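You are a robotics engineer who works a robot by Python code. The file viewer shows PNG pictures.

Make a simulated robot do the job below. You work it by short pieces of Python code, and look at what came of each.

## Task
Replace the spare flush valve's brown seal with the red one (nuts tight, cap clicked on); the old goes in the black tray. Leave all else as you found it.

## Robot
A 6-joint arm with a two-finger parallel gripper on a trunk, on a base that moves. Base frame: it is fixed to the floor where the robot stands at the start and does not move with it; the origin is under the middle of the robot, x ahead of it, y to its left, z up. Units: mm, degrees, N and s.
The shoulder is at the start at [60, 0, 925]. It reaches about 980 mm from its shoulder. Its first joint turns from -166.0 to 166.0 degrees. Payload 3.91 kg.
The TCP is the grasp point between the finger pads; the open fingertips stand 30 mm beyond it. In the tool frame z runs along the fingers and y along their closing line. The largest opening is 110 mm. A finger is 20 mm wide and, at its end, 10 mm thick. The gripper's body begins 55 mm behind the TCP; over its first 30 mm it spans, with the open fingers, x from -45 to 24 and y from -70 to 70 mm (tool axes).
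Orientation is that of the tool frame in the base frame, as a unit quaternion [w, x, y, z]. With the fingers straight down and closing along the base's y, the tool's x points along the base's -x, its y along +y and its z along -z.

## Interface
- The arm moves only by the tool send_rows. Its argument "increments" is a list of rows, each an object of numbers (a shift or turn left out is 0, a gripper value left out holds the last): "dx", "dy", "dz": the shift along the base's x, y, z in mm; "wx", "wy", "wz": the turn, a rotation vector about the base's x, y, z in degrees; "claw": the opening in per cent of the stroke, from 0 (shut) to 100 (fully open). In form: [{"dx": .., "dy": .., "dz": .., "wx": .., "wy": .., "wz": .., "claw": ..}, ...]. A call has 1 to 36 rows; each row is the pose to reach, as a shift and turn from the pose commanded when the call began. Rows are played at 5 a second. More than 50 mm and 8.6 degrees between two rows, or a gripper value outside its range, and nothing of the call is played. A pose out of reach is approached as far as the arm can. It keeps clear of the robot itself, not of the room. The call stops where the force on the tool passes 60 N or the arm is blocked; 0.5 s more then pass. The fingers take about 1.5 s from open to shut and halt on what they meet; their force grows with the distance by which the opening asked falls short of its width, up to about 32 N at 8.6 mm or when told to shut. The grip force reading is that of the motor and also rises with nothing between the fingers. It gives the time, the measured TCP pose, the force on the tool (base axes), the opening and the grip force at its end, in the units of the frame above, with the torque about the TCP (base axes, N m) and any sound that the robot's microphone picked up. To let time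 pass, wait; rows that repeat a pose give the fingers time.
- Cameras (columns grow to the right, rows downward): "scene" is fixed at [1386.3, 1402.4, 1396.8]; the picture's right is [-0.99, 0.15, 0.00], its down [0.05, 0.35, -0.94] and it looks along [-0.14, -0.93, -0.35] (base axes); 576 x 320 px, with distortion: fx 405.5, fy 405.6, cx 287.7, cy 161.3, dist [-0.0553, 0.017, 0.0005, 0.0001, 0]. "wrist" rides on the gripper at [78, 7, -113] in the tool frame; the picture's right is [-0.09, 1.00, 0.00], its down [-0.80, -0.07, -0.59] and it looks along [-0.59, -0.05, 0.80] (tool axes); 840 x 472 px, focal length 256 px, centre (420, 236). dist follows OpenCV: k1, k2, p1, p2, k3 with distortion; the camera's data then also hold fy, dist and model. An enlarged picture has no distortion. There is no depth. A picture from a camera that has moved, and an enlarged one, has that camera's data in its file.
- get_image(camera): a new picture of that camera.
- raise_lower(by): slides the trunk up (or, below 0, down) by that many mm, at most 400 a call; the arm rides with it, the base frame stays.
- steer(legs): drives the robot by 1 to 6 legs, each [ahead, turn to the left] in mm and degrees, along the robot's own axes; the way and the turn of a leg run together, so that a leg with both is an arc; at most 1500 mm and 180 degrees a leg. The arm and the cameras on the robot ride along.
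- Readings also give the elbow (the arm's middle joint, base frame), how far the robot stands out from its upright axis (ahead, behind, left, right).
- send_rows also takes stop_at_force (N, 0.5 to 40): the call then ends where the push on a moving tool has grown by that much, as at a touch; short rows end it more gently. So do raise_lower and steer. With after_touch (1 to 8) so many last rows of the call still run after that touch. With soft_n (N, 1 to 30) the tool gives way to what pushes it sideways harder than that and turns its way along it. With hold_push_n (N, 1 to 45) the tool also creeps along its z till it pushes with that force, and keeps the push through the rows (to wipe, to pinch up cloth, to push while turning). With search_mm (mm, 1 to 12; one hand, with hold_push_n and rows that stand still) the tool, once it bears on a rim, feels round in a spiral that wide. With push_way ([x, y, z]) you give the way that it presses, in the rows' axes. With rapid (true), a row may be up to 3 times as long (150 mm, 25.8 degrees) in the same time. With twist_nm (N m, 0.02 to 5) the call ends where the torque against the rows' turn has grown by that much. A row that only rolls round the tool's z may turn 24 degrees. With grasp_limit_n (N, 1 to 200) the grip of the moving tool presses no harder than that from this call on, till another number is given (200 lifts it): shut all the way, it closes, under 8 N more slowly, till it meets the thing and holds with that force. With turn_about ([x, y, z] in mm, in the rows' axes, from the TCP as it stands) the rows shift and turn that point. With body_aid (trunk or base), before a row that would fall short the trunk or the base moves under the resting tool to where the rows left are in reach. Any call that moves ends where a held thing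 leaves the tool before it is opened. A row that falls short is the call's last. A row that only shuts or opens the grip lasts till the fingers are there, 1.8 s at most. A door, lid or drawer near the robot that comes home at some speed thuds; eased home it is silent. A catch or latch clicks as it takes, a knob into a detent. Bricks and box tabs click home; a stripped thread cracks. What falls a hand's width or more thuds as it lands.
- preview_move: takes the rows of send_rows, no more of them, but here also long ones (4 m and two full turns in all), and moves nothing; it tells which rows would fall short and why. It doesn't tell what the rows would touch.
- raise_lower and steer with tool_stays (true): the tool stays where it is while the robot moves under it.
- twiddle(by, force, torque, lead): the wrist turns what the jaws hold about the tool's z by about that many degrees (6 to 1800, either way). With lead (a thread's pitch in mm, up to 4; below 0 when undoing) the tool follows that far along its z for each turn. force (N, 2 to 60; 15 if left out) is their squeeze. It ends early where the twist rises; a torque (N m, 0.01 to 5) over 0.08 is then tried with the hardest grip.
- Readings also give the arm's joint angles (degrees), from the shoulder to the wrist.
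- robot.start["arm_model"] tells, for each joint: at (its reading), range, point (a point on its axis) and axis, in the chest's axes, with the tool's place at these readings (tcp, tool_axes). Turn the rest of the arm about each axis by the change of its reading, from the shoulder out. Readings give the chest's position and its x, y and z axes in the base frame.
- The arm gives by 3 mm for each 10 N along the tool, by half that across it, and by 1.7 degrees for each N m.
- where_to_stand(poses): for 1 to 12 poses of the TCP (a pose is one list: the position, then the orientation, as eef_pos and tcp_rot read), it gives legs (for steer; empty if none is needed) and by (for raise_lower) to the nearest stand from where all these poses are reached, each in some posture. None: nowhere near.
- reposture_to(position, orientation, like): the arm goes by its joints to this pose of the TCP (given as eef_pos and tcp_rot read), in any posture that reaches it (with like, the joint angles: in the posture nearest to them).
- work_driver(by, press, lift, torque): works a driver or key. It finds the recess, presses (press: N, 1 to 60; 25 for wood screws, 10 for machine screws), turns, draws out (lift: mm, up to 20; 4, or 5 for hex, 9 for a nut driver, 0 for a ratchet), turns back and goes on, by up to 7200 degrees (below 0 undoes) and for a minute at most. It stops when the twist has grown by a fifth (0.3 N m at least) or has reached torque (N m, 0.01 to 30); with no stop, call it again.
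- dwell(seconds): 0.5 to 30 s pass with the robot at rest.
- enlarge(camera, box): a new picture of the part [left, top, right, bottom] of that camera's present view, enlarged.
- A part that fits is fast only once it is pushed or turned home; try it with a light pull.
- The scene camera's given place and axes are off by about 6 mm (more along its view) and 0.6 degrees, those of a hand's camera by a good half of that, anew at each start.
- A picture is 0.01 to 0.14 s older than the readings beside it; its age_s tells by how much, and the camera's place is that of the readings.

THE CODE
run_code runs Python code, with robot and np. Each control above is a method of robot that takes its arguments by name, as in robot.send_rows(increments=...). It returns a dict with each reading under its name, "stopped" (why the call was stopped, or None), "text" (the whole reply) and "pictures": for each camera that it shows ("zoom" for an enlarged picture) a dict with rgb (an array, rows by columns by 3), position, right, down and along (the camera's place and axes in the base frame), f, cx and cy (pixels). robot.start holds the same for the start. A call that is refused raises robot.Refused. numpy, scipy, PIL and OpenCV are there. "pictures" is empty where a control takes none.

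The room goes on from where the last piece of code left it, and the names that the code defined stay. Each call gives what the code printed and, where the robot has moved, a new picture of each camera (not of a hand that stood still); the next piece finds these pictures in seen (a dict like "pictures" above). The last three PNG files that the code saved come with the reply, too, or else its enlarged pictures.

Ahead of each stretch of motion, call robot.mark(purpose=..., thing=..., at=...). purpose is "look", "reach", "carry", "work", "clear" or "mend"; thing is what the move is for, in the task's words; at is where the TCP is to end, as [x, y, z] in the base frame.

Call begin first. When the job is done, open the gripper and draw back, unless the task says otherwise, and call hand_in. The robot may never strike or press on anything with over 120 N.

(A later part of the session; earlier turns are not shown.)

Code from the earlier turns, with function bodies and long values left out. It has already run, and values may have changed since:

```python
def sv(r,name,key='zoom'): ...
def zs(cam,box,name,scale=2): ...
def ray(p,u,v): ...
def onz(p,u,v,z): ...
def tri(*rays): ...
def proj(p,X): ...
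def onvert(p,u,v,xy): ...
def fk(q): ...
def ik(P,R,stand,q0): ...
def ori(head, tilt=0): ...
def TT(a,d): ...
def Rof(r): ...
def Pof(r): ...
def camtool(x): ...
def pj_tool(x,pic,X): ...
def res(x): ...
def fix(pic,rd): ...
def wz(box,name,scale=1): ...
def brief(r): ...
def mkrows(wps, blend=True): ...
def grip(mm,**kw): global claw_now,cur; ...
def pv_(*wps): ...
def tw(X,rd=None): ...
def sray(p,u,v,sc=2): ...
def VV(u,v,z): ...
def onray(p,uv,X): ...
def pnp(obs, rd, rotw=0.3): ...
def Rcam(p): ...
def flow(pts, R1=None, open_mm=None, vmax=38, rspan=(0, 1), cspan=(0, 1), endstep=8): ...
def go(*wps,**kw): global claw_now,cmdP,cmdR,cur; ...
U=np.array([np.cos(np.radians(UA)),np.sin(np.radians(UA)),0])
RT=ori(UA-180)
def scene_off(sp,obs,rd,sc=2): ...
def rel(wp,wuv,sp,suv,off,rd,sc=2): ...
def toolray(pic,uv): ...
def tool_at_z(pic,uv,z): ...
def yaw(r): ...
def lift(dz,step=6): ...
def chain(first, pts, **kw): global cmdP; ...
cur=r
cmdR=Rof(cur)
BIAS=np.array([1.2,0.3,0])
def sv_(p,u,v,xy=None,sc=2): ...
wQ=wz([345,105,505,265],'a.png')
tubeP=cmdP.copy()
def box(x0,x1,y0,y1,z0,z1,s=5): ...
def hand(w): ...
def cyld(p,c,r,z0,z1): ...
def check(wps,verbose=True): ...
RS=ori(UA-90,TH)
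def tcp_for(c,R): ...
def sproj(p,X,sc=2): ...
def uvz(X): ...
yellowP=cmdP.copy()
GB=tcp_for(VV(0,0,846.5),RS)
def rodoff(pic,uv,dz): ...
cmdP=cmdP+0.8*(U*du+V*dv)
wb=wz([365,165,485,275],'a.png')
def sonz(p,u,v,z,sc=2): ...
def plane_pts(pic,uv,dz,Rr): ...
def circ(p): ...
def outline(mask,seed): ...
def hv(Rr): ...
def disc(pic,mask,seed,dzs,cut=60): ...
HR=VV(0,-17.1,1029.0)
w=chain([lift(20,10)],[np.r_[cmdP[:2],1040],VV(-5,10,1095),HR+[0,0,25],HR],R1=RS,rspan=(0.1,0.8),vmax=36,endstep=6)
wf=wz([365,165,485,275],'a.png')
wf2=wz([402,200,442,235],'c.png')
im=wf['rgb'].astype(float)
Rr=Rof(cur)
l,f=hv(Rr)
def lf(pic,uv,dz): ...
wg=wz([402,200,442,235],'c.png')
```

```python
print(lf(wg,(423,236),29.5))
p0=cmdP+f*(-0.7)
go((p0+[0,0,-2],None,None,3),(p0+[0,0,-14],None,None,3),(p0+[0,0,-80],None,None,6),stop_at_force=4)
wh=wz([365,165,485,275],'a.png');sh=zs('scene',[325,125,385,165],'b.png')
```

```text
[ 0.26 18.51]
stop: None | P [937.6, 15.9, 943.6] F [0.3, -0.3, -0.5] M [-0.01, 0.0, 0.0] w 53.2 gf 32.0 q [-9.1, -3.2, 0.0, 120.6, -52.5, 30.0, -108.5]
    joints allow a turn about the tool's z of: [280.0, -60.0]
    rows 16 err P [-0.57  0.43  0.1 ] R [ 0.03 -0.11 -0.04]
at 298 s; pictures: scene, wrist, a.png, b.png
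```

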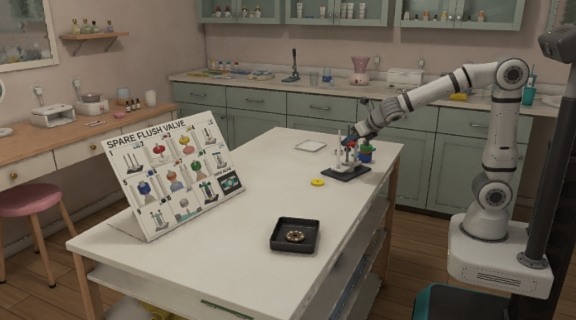

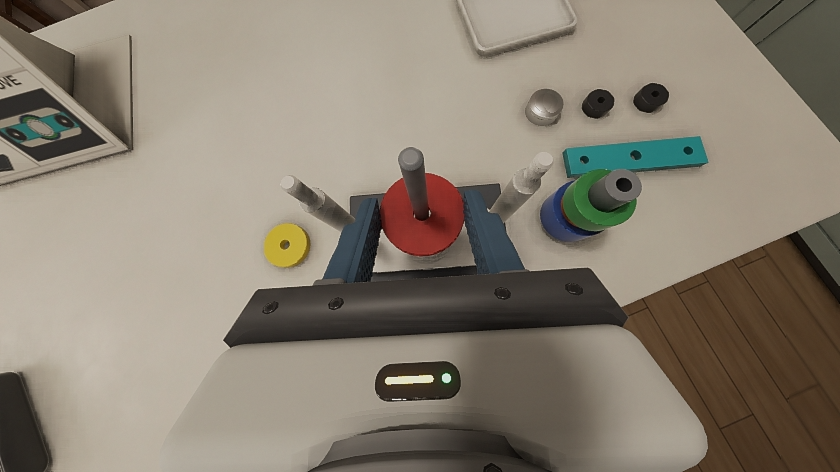

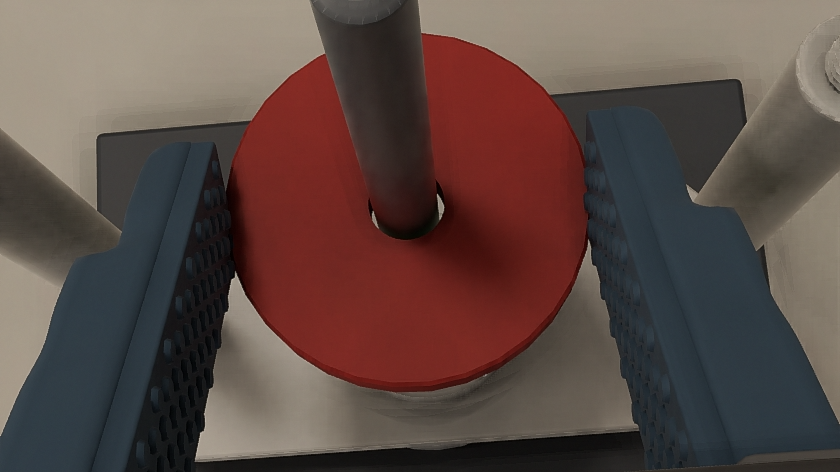

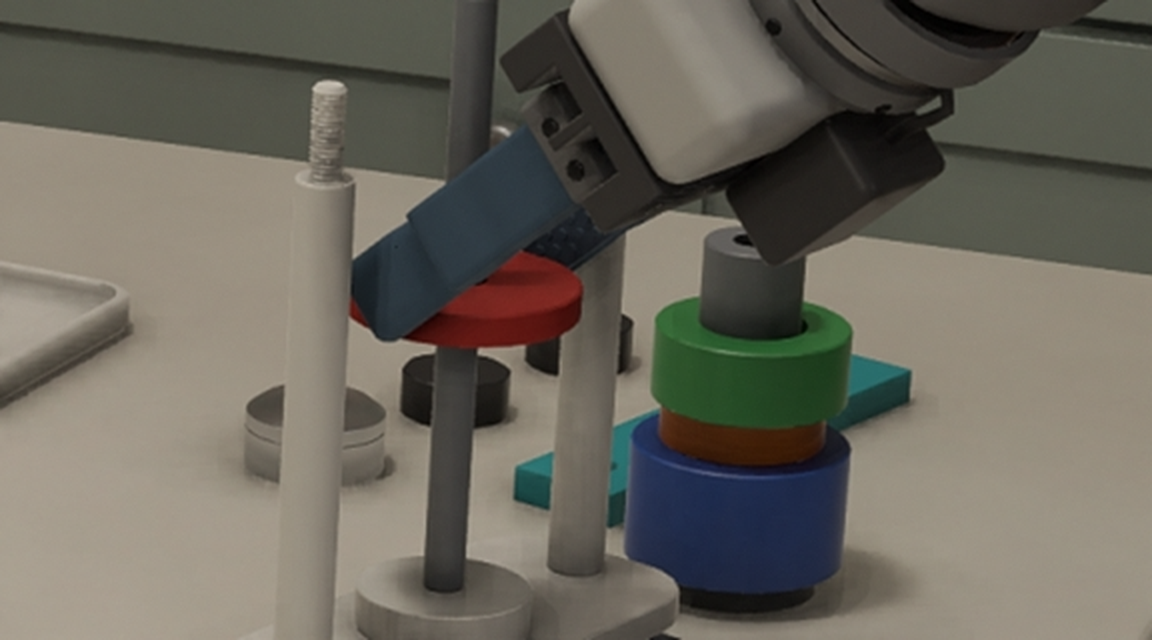

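```python
go((cmdP+[0,0,-63],None,None,5),(cmdP+[0,0,-76],None,None,2),stop_at_force=3.5)
wi=wz([365,165,485,275],'a.png');si=zs('scene',[330,141,375,171],'b.png')
```

```text
stop: stopped in row 4: the force on the tool changed by as much as was asked; the commanded pose now lies on the row's line, as far along as the tool got | P [938.9, 15.7, 934.9] F [0.1, -0.1, -0.4] M [-0.03, 0.01, 0.0] w 53.2 gf 31.7 q [-9.2, -2.7, 0.0, 121.4, -54.5, 29.2, -106.2]
    joints allow a turn about the tool's z of: [280.0, -60.0]
    stopped in row 4: the force on the tool changed by as much as was asked; the commanded pose now lies on the row's line, as far along as the tool got
    rows 20 err P [ 0.73  0.23 67.4 ] R [ 0.13 -0.16 -0.  ]
at 299 s; pictures: scene, wrist, a.png, b.png
```

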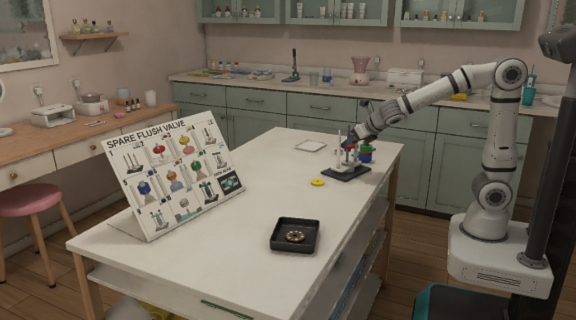

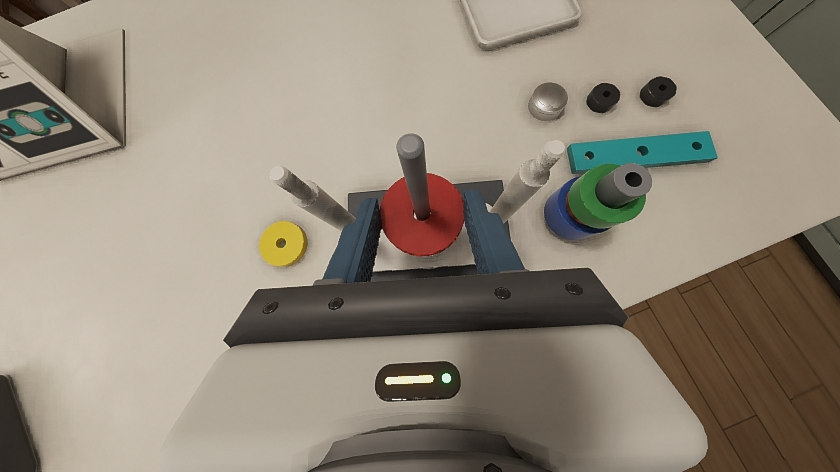

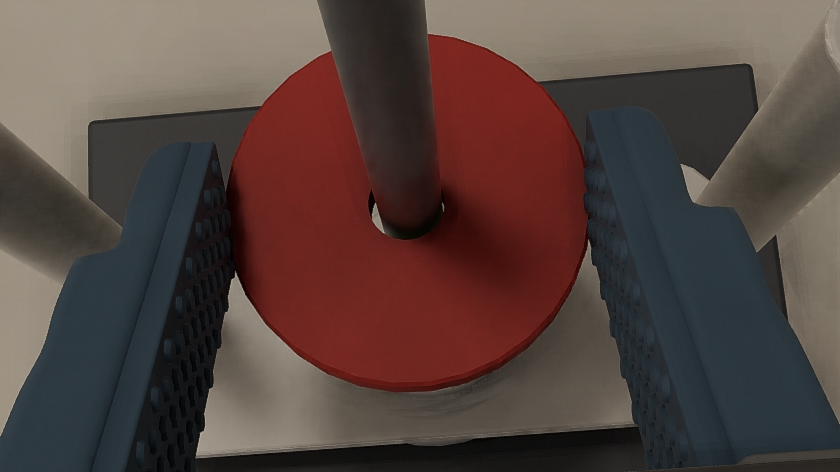

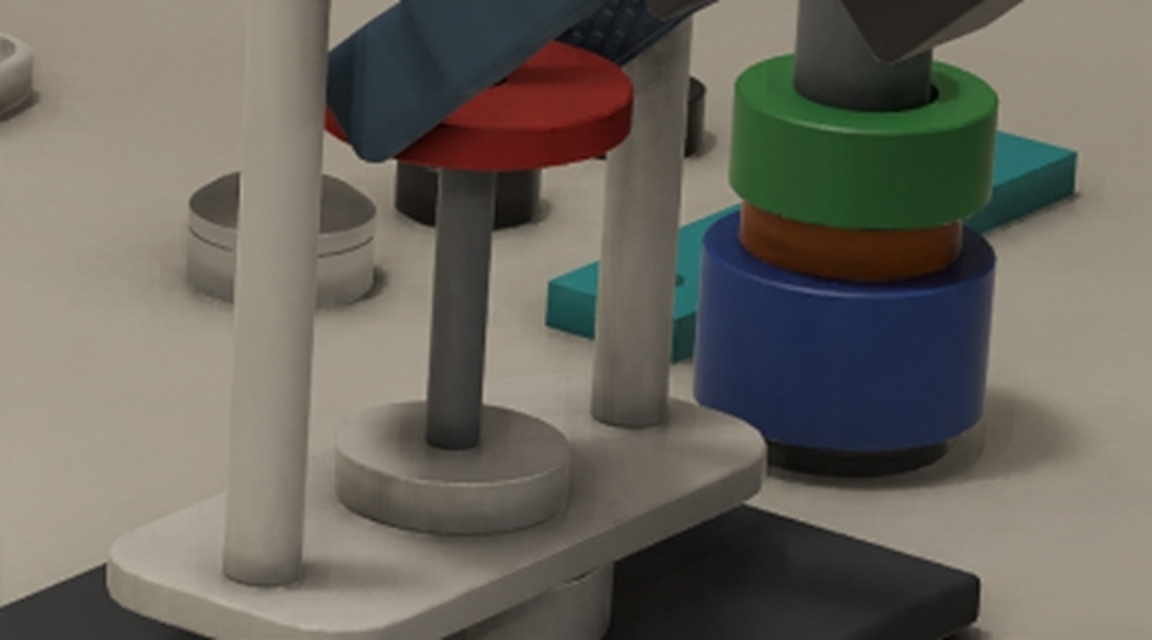

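```python
p0=cmdP+l*(-0.4)+f*(-0.3)
go((p0+[0,0,-5],None,None,6),(np.r_[p0[:2],880],None,None,5),stop_at_force=8)
if not cur['stopped']: go((np.r_[p0[:2],867],None,None,2),stop_at_force=4)
wi=wz([365,165,485,275],'a.png');si=zs('scene',[330,141,375,171],'b.png')
```

```text
stop: None | P [938.1, 14.8, 879.5] F [-0.1, 0.1, -0.5] M [-0.01, 0.0, 0.02] w 53.2 gf 32.0 q [-9.0, 1.3, 0.0, 126.7, -70.6, 24.8, -88.2]
    joints allow a turn about the tool's z of: [260.0, -80.0]
    rows 11 err P [ 0.43 -0.66 -0.5 ] R [ 0.13 -0.16 -0.  ]
stop: stopped in row 6: the force on the tool changed by as much as was asked; the commanded pose now lies on the row's line, as far along as the tool got | P [937.1, 14.6, 873.4] F [0.4, -0.5, 1.4] M [-0.03, 0.03, -0.01] w 53.2 gf 31.7 q [-9.0, 1.8, 0.0, 127.2, -72.8, 24.5, -85.9]
    joints allow a turn about the tool's z of: [260.0, -80.0]
    stopped in row 6: the force on the tool changed by as much as was asked; the commanded pose now lies on the row's line, as far along as the tool got
    rows 7 err P [-0.57 -0.86  6.4 ] R [-0.06 -0.06 -0.09]
at 304 s; pictures: scene, wrist, a.png, b.png
```

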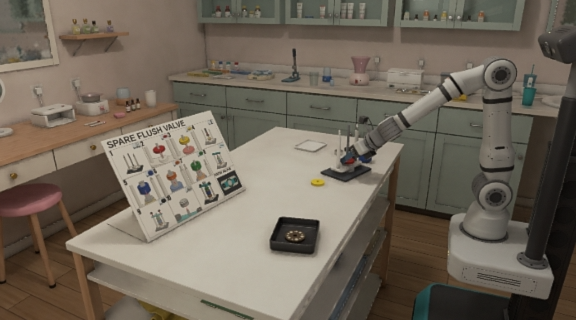

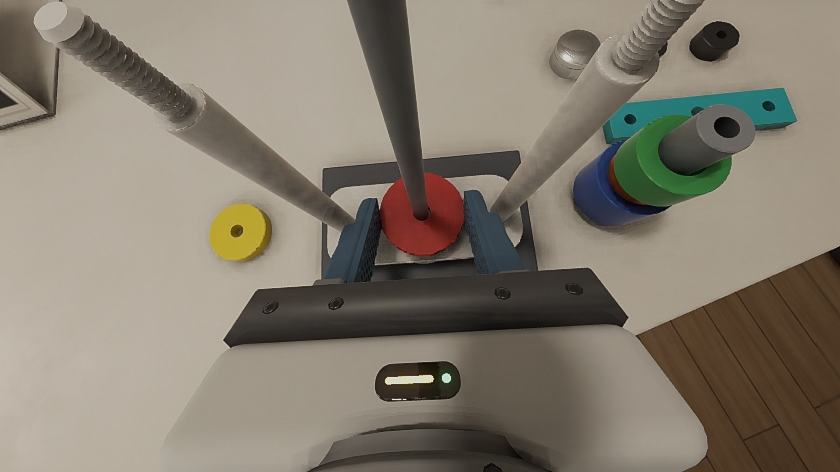

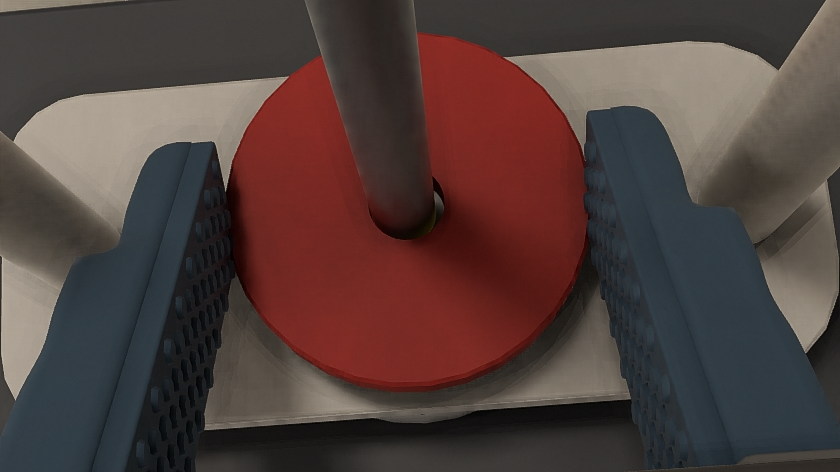

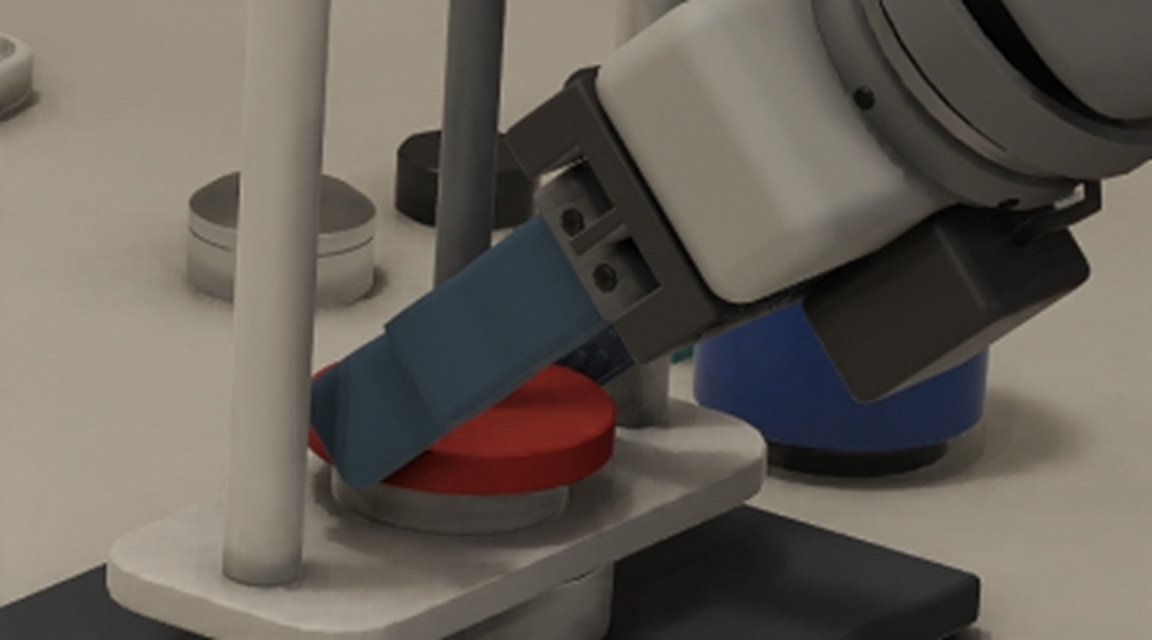

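```python
cmdP[2]=873.8
robot.mark(purpose='clear',thing='red seal',at=(cmdP-RS[:,2]*40).round().tolist())
grip(60)
pre=yellowP-RS[:,2]*8+[0,0,14]
w=chain([(cmdP-RS[:,2]*30,None,None,15)],[cmdP-RS[:,2]*80+U*5,yellowP-RS[:,2]*60+[0,0,35],pre],R1=RS,vmax=30);check(w)
robot.mark(purpose='reach',thing='yellow washer',at=yellowP.round().tolist())
go(*w)
wj=wz([365,150,485,275],'a.png');sj=zs('scene',[330,141,375,171],'b.png')
im=wj['rgb'].astype(float);disc(wj,(im[...,0]>1.8*im[...,2]),(410,190),[36,38,40])
```

```text
stop: None | P [937.1, 14.6, 873.0] F [-0.4, 0.1, 0.0] M [0.02, 0.01, 0.03] w 60.2 gf 0.1 q [-9.1, 1.8, 0.0, 127.3, -72.8, 24.5, -85.8]
    mean force: [0.16, -0.09, 0.68]
    joints allow a turn about the tool's z of: [260.0, -80.0]
0 [ -1. -42. 894.] [-11.  -3. 128. -66.  27. -92.] 0.0 postR 11.3
1 [  3. -53. 903.] [-13.  -4. 128. -64.  29. -94.] 0.0 postL 19.1
2 [ 20. -65. 915.] [-16.  -5. 127. -61.  33. -95.] 0.0 postL 29.5
3 [ 46. -69. 919.] [-20.  -3. 125. -60.  36. -93.] 0.0 rod 35.1
4 [ 73. -66. 917.] [-23.  -0. 122. -61.  38. -91.] 0.0 postL 31.9
5 [ 99. -61. 913.] [-25.   3. 118. -61.  39. -89.] 0.0 postL 25.3
6 [124. -53. 905.] [-26.   7. 115. -61.  40. -87.] 0.0 postL 30.7
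7 [144. -42. 891.] [-27.  11. 113. -63.  40. -85.] 0.0 postL 43.9
8 [156. -28. 873.] [-26.  14. 111. -65.  39. -83.] 0.0 table 44.8
9 [159. -18. 858.] [-26.  17. 110. -67.  38. -81.] 0.0 table 30.3
10 [160. -12. 849.] [-25.  18. 110. -68.  37. -80.] 0.0 table 21.3
stop: None | P [1071.5, 104.0, 847.6] F [0.3, 0.2, 0.5] M [0.01, -0.01, 0.0] w 60.2 gf 0.1 q [-25.1, 18.0, 0.0, 110.2, -68.5, 36.7, -79.1]
    joints allow a turn about the tool's z of: [250.0, -90.0]
    rows 12 err P [ 0.89 -2.49 -1.75] R [-0.06 -0.06 -0.09]
dz 36 left -1.05 fwd 18.96 dia 49.2 0.054
dz 38 left -0.99 fwd 19.53 dia 49.76 0.055
dz 40 left -0.92 fwd 20.09 dia 50.32 0.056
at 307 s; pictures: scene, wrist, a.png, b.png
```

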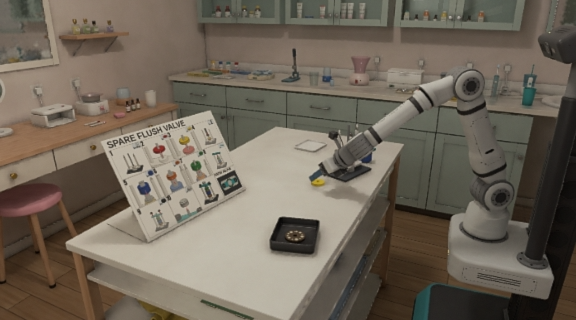

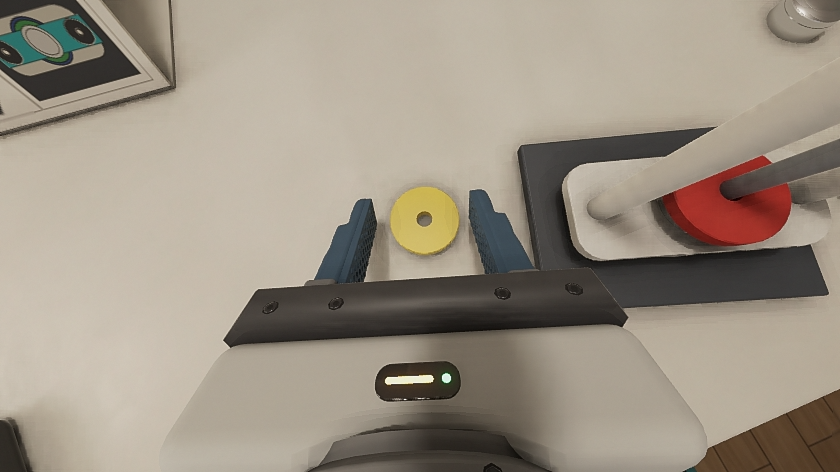

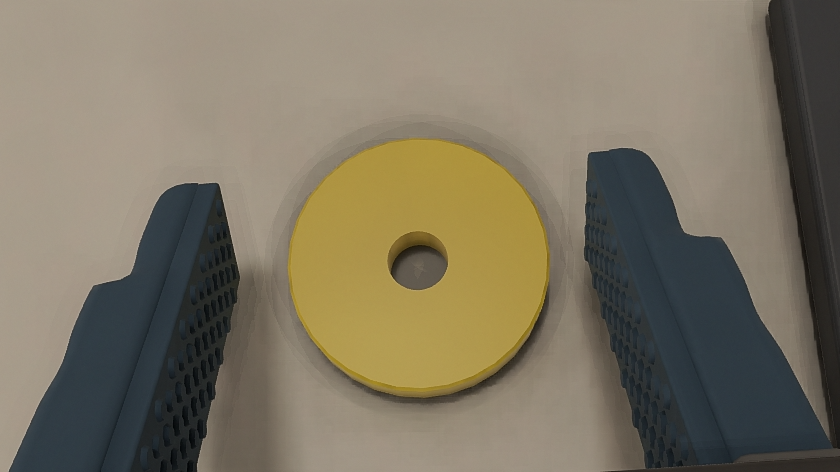

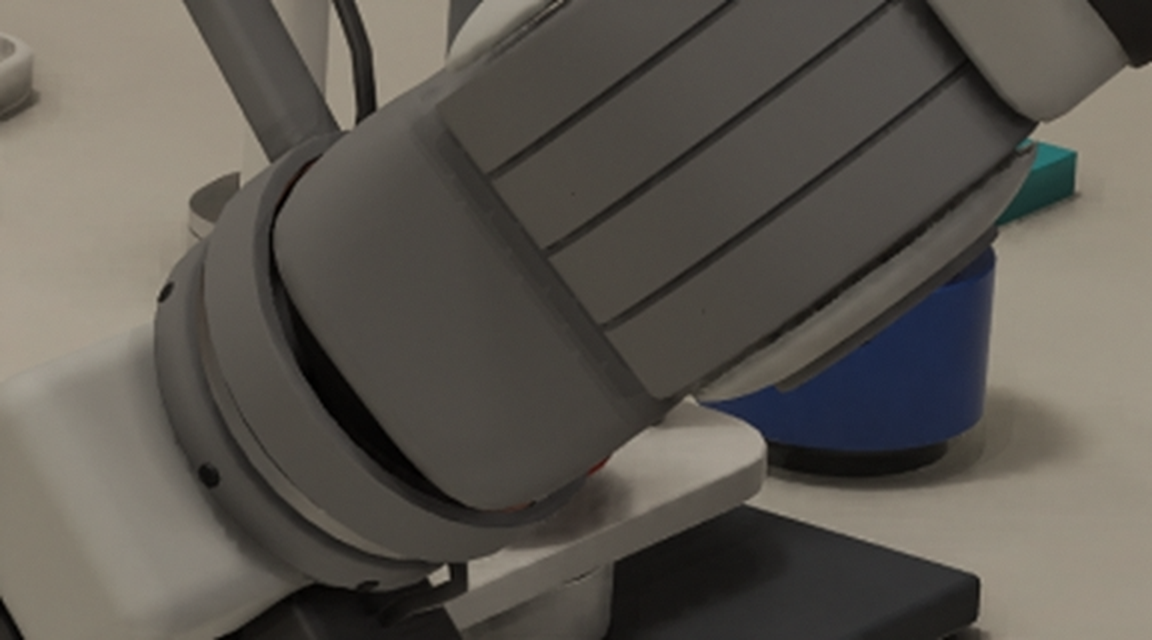

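```python
l,f=hv(RS)
tgt=cmdP+l*(-0.7)+f*6.0+[0,0,-18.7];print(tgt-yellowP)
go((tgt+[0,0,6],None,None,8),(tgt,None,None,3),stop_at_force=4)
grip(0)
wk=wz([365,165,485,275],'a.png')
im=wk['rgb'].astype(float);disc(wk,(im[...,0]>1.8*im[...,2]),(400,140),[19,20])
```

```text
[-0.52 -0.47  0.65]
stop: None | P [1073.7, 100.5, 828.6] F [0.5, 0.0, 0.5] M [-0.01, 0.0, -0.02] w 60.2 gf 0.1 q [-24.5, 19.8, 0.0, 110.9, -71.9, 35.4, -75.4]
    joints allow a turn about the tool's z of: [240.0, -90.0]
    rows 4 err P [ 0.01 -0.8  -2.05] R [-0.06 -0.06 -0.09]
stop: None | P [1073.8, 100.4, 828.4] F [-1.0, 0.2, 1.0] M [-0.01, 0.01, -0.01] w 48.7 gf 31.8 q [-24.5, 19.9, 0.0, 110.9, -71.9, 35.4, -75.4]
    mean force: [0.22, -0.01, 0.37]
    joints allow a turn about the tool's z of: [240.0, -90.0]
dz 19 left -0.08 fwd 13.86 dia 49.88 0.049
dz 20 left -0.04 fwd 14.14 dia 50.19 0.05
at 310 s; pictures: scene, wrist, a.png
```

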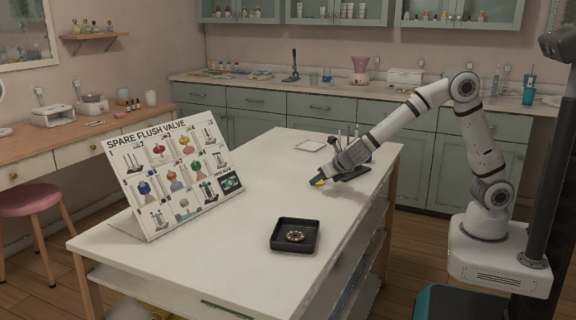

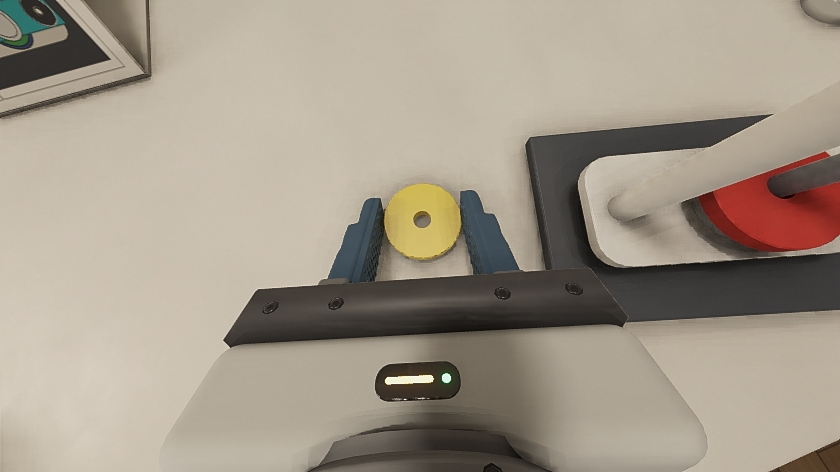

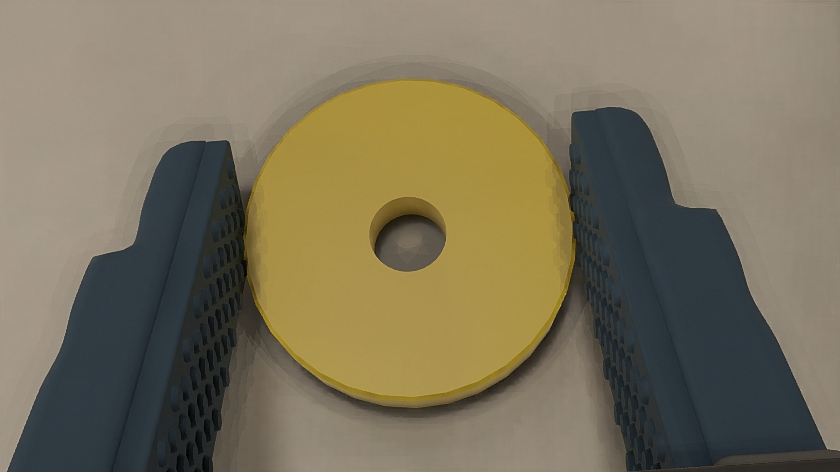

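```python
HY=VV(-0.3,-14.0,1028.0)
robot.mark(purpose='carry',thing='yellow washer',at=VV(0,-14,883).round().tolist())
w=chain([lift(16,8)],[np.r_[cmdP[:2],1040],HY+U*5+[0,0,55],HY+[0,0,20],HY],R1=RS,vmax=36,endstep=6);check(w)
go(*w)
wl=wz([402,203,442,238],'a.png');sl=zs('scene',[330,110,375,140],'b.png')
```

```text
0 [159.  -6. 847.] [-25.  18. 110. -68.  36. -80.] 0.0 table 18.6
1 [159.  -6. 862.] [-25.  17. 109. -66.  37. -83.] 0.0 table 34.2
2 [158.  -6. 890.] [-25.  15. 107. -61.  39. -89.] 0.0 postL 38.6
3 [156.  -6. 924.] [-24.  13. 104. -56.  41. -95.] 0.0 postL 36.7
4 [151.  -6. 957.] [ -24.   11.  101.  -52.   44. -101.] 0.0 postL 42.9
5 [142.  -6. 990.] [ -23.    9.   99.  -48.   46. -107.] 0.0 postL 39.7
6 [ 129.   -7. 1021.] [ -22.    7.   97.  -45.   48. -112.] 0.0 postL 35.1
7 [ 109.   -8. 1047.] [ -20.    4.   96.  -42.   50. -117.] 0.0 postL 37.3
8 [  79.  -10. 1062.] [ -18.    1.   97.  -40.   49. -122.] 0.0 postL 49.9
9 [  46.  -12. 1070.] [ -14.   -2.   99.  -37.   48. -126.] 0.0 rod 48.2
10 [  14.  -13. 1073.] [ -10.   -5.  102.  -35.   46. -130.] 0.0 rod 50.9
11 [   1.  -14. 1055.] [  -9.   -6.  106.  -35.   43. -130.] 0.0 rod 37.7
12 [  -0.  -14. 1038.] [  -9.   -6.  108.  -37.   41. -128.] 0.0 rod 24.8
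13 [  -0.  -14. 1028.] [  -9.   -6.  109.  -38.   39. -126.] 0.0 postR 19.7
stop: None | P [941.5, 11.4, 1026.0] F [-0.4, -0.2, 0.3] M [-0.02, 0.03, -0.01] w 48.7 gf 31.7 q [-8.7, -5.7, 0.0, 109.8, -38.5, 39.1, -125.6]
    joints allow a turn about the tool's z of: [300.0, -40.0]
    rows 15 err P [-0.11  0.1  -2.  ] R [-0.11 -0.16 -0.07]
at 313 s; pictures: scene, wrist, a.png, b.png
```

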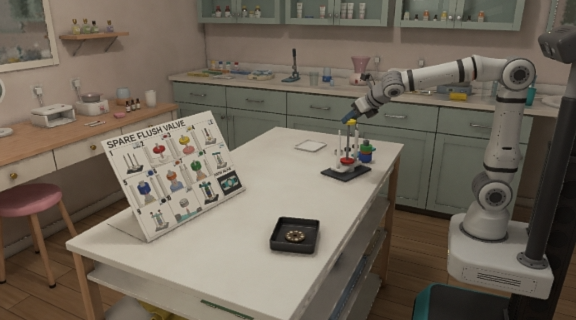

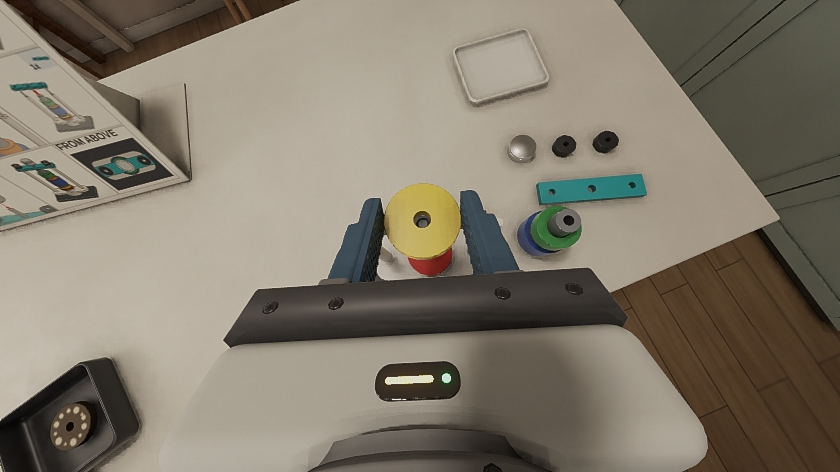

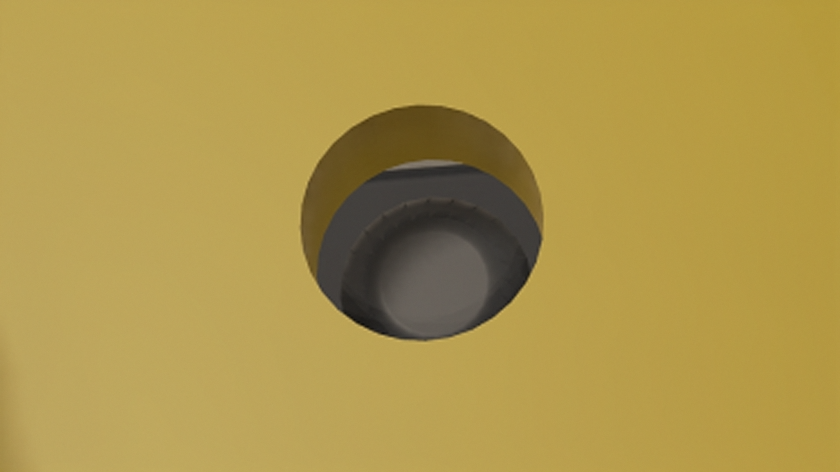

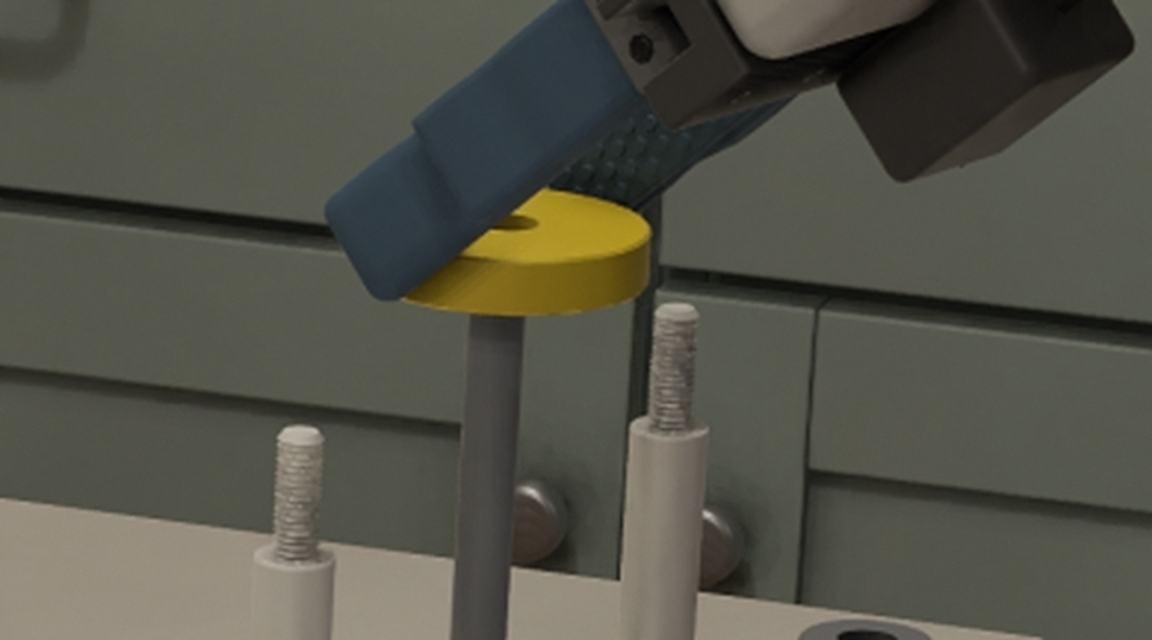

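```python
a_=lf(wl,(422,222.5),19.2);b_=lf(wl,(434,283),19.2+14.7);print(a_,b_,b_-a_)
d_=b_-a_
p0=cmdP+(l*d_[0]+f*d_[1])*0.7
go((p0+[0,0,-3],None,None,4),(p0+[0,0,-17],None,None,3.5),(np.r_[p0[:2],890],None,None,5),stop_at_force=8)
if not cur['stopped']: go((np.r_[p0[:2],876],None,None,2),stop_at_force=4)
wi=wz([365,165,485,275],'a.png');si=zs('scene',[330,141,375,171],'b.png')
```

```text
[-0.06 14.22] [ 0.11 15.11] [0.17 0.89]
stop: None | P [941.8, 10.5, 889.1] F [0.1, 0.1, -0.2] M [0.0, -0.01, 0.01] w 48.7 gf 31.6 q [-8.6, 1.1, 0.0, 125.1, -67.1, 25.1, -92.5]
    joints allow a turn about the tool's z of: [260.0, -80.0]
    rows 30 err P [-0.29 -0.38 -0.9 ] R [-0.06 -0.06 -0.09]
stop: stopped in row 6: the force on the tool changed by as much as was asked; the commanded pose now lies on the row's line, as far along as the tool got | P [942.7, 11.0, 881.3] F [0.0, 0.4, -0.1] M [-0.01, 0.01, 0.0] w 48.7 gf 32.0 q [-8.7, 1.8, 0.0, 125.6, -69.8, 24.8, -89.4]
    joints allow a turn about the tool's z of: [260.0, -80.0]
    stopped in row 6: the force on the tool changed by as much as was asked; the commanded pose now lies on the row's line, as far along as the tool got
    rows 7 err P [0.61 0.12 5.3 ] R [-0.06 -0.06 -0.09]
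at 321 s; pictures: scene, wrist, a.png, b.png
```

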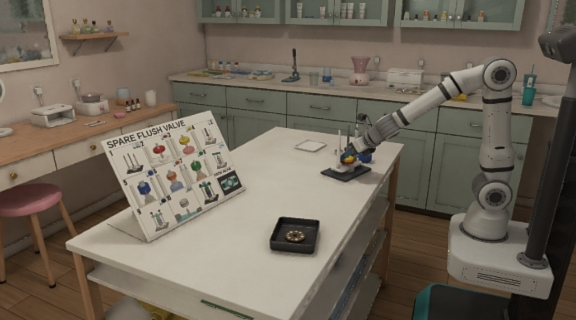

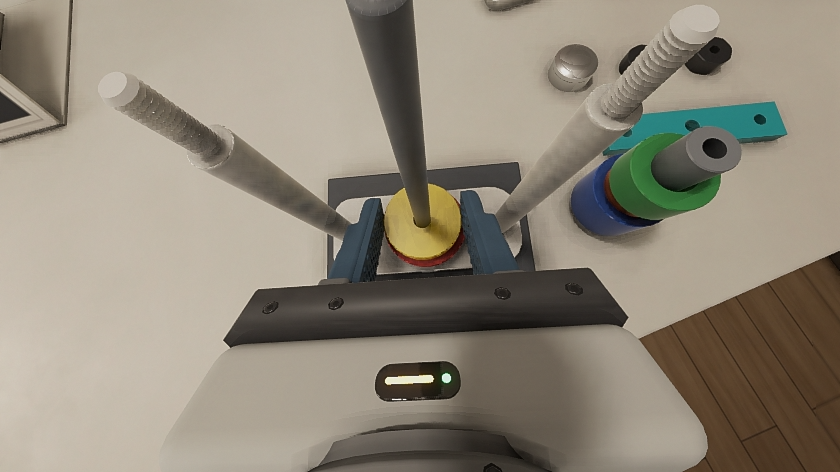

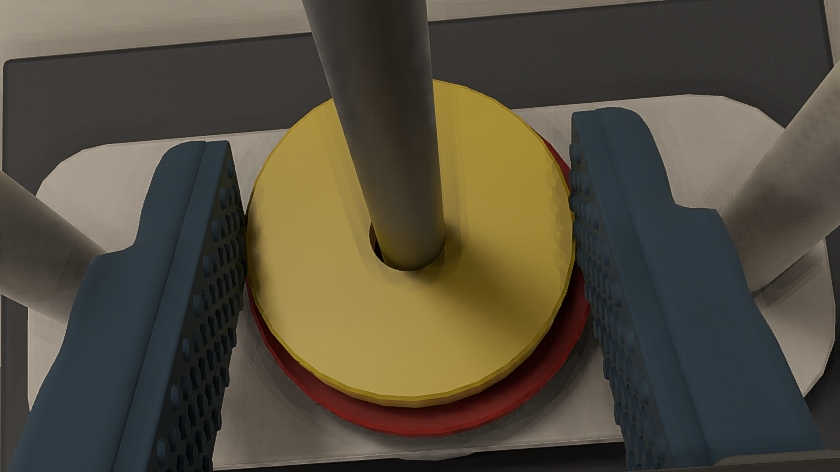

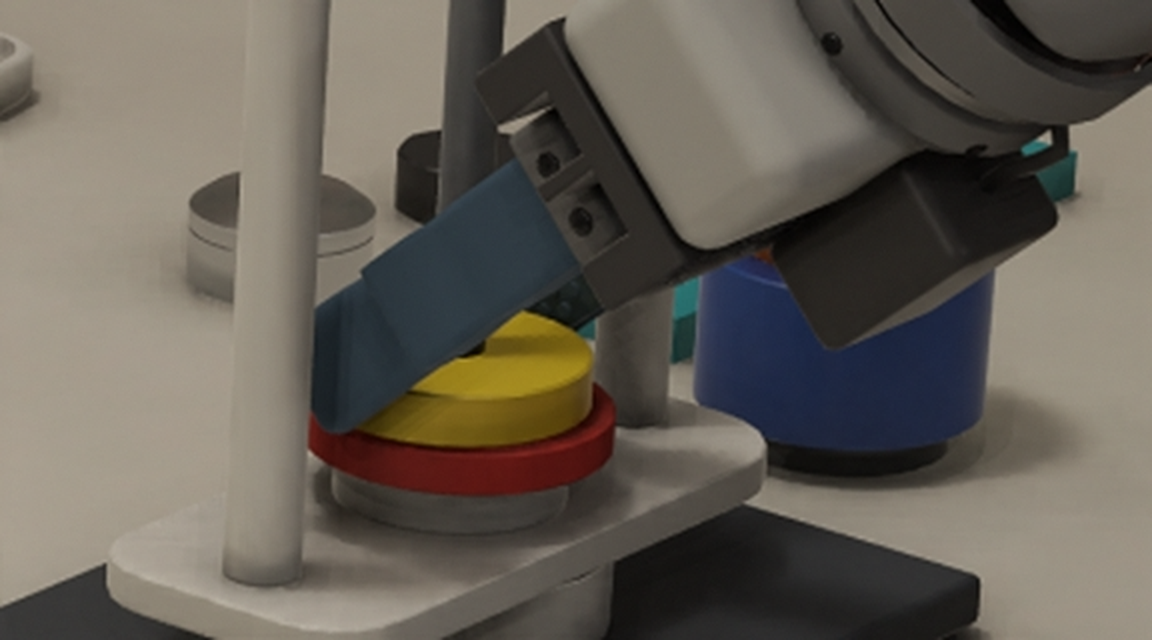

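```python
cmdP[2]=882.2
robot.mark(purpose='clear',thing='yellow washer',at=(cmdP-RS[:,2]*40).round().tolist())
grip(57)
w=chain([(cmdP-RS[:,2]*32,None,None,16)],[cmdP-RS[:,2]*85,VV(-60,-115,975),VV(-145,0,980),tubeP+[0,0,45],tubeP+[0,0,25]],R1=RT,open_mm=40,rspan=(0.13,0.88),cspan=(0.2,0.5),endstep=7);check(w)
robot.mark(purpose='reach',thing='grey tube with its rings',at=tubeP.round().tolist())
go(*w)
wm=wz([365,125,485,265],'a.png');sm=zs('scene',[345,125,390,155],'b.png')
```

```text
stop: None | P [942.7, 11.0, 881.0] F [0.1, -0.2, -0.4] M [-0.04, -0.02, 0.01] w 56.6 gf 0.2 q [-8.7, 1.9, 0.0, 125.7, -69.9, 24.8, -89.3]
    mean force: [0.04, 0.07, 0.23]
    joints allow a turn about the tool's z of: [260.0, -80.0]
0 [ -0. -37. 904.] [-11.  -3. 127. -63.  28. -96.] 0.0 postR 10.1
1 [ -1. -48. 914.] [-12.  -5. 127. -61.  29. -98.] 0.0 postR 17.1
2 [ -3. -61. 925.] [ -13.   -7.  128.  -58.   31. -100.] 0.0 postR 26.9
3 [ -8. -73. 936.] [ -14.   -9.  127.  -52.   35. -102.] 0.0 postR 40.2
4 [-16. -84. 946.] [ -14.  -10.  125.  -46.   41. -102.] 0.0 rod 46.8
5 [-27. -94. 955.] [ -13.  -11.  123.  -40.   46. -101.] 0.0 rod 51.6
6 [ -40. -100.  963.] [ -12.  -12.  121.  -35.   50. -100.] 0.0 rod 58.6
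7 [-56. -99. 969.] [  -9.  -12.  119.  -31.   54. -100.] 0.0 postR 54.6
8 [-70. -91. 973.] [  -5.  -10.  116.  -26.   57. -100.] 0.0 postR 44.6
9 [-83. -80. 975.] [ -2.  -8. 113. -22.  60. -99.] 0.0 postR 38.7
10 [-95. -68. 977.] [  2.  -6. 109. -18.  63. -98.] 0.0 postR 34.4
11 [-105.  -54.  978.] [  5.  -3. 105. -15.  66. -96.] 0.0 postR 28.4
12 [-115.  -41.  978.] [  8.   0. 102. -11.  69. -95.] 0.0 postR 30.7
13 [-125.  -27.  977.] [ 11.   3.  98.  -8.  72. -92.] 0.0 postR 42.8
14 [-135.  -13.  976.] [ 14.   7.  94.  -5.  76. -90.] 0.0 postR 48.5
15 [-144.    1.  972.] [ 16.  10.  90.  -2.  79. -87.] 0.0 tube 45.1
16 [-148.   10.  960.] [ 18.  12.  89.  -0.  79. -85.] 0.0 tube 32.8
17 [-150.   14.  943.] [ 18.  13.  91.  -0.  77. -85.] 0.0 tube 16.5
18 [-150.   15.  932.] [ 18.  13.  92.  -0.  75. -85.] 0.0 tube 5.3
stop: None | P [838.8, -101.1, 929.9] F [0.8, -0.5, 0.3] M [-0.01, 0.0, -0.02] w 40.4 gf 0.0 q [18.1, 13.0, 0.0, 92.2, -0.2, 74.7, -84.9]
    joints allow a turn about the tool's z of: [250.0, -80.0]
    rows 20 err P [-1.3   1.38 -2.4 ] R [-0.15  0.07  0.04]
at 326 s; pictures: scene, wrist, a.png, b.png
```

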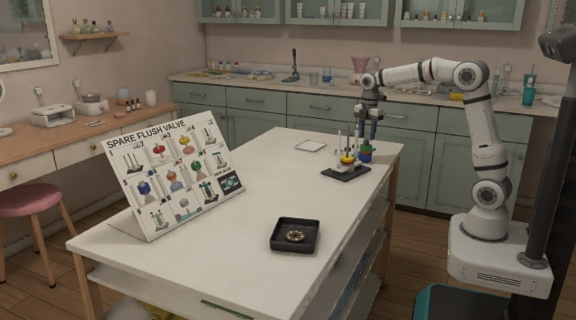

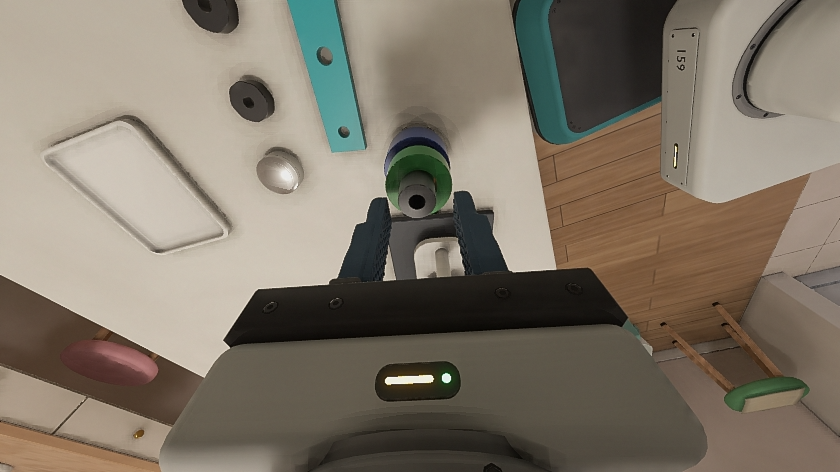

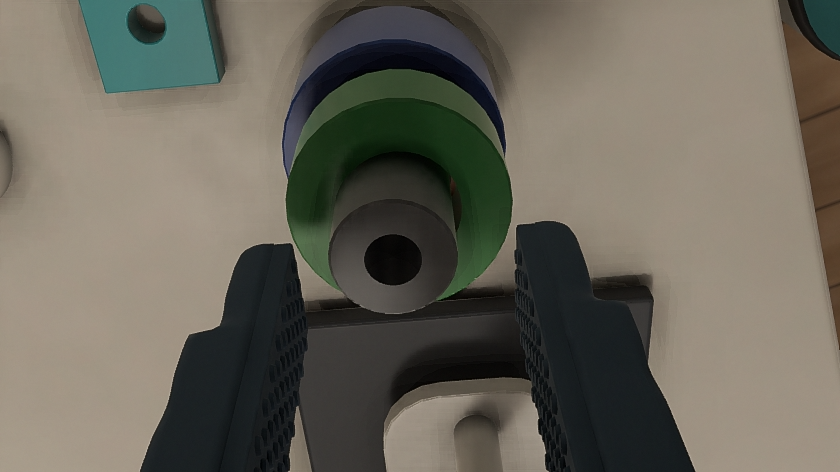

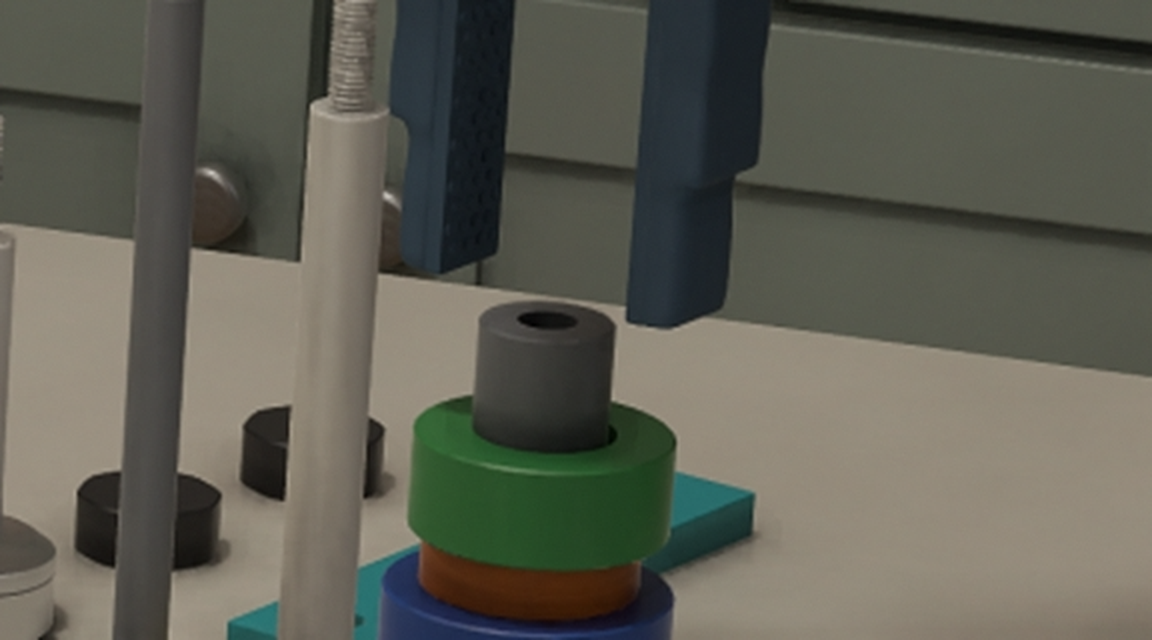

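```python
Xt=tool_at_z(wm,(393,259.5),36.1)-BIAS;ref=tool_at_z(wQ,(410,342),12.3)-BIAS;print(Xt,ref)
tgt=cmdP+cmdR@np.array([Xt[0]*0.7,Xt[1]*0.7,36.1-12.3])
go((tgt,None,None,8),stop_at_force=5)
grip(0)
wn=wz([345,105,505,265],'a.png');sn=zs('scene',[345,125,390,155],'b.png')
```

```text
[ 0.04 -3.09 36.1 ] [ 0.01 -0.12 12.3 ]
stop: None | P [843.0, -104.2, 907.8] F [-0.1, 0.4, -0.2] M [0.03, 0.01, -0.02] w 40.4 gf 0.0 q [18.0, 14.0, 0.0, 94.4, -0.2, 71.5, -84.8]
    joints allow a turn about the tool's z of: [250.0, -80.0]
    rows 3 err P [ 1.6   0.02 -0.7 ] R [-0.15  0.07  0.04]
stop: None | P [840.0, -103.1, 908.1] F [0.1, 0.6, 0.3] M [-0.02, -0.03, 0.01] w 24.7 gf 32.2 q [18.1, 13.9, 0.0, 94.6, -0.2, 71.5, -84.9]
    mean force: [-0.15, -0.2, 0.04]
    joints allow a turn about the tool's z of: [250.0, -80.0]
at 329 s; pictures: scene, wrist, a.png, b.png
```

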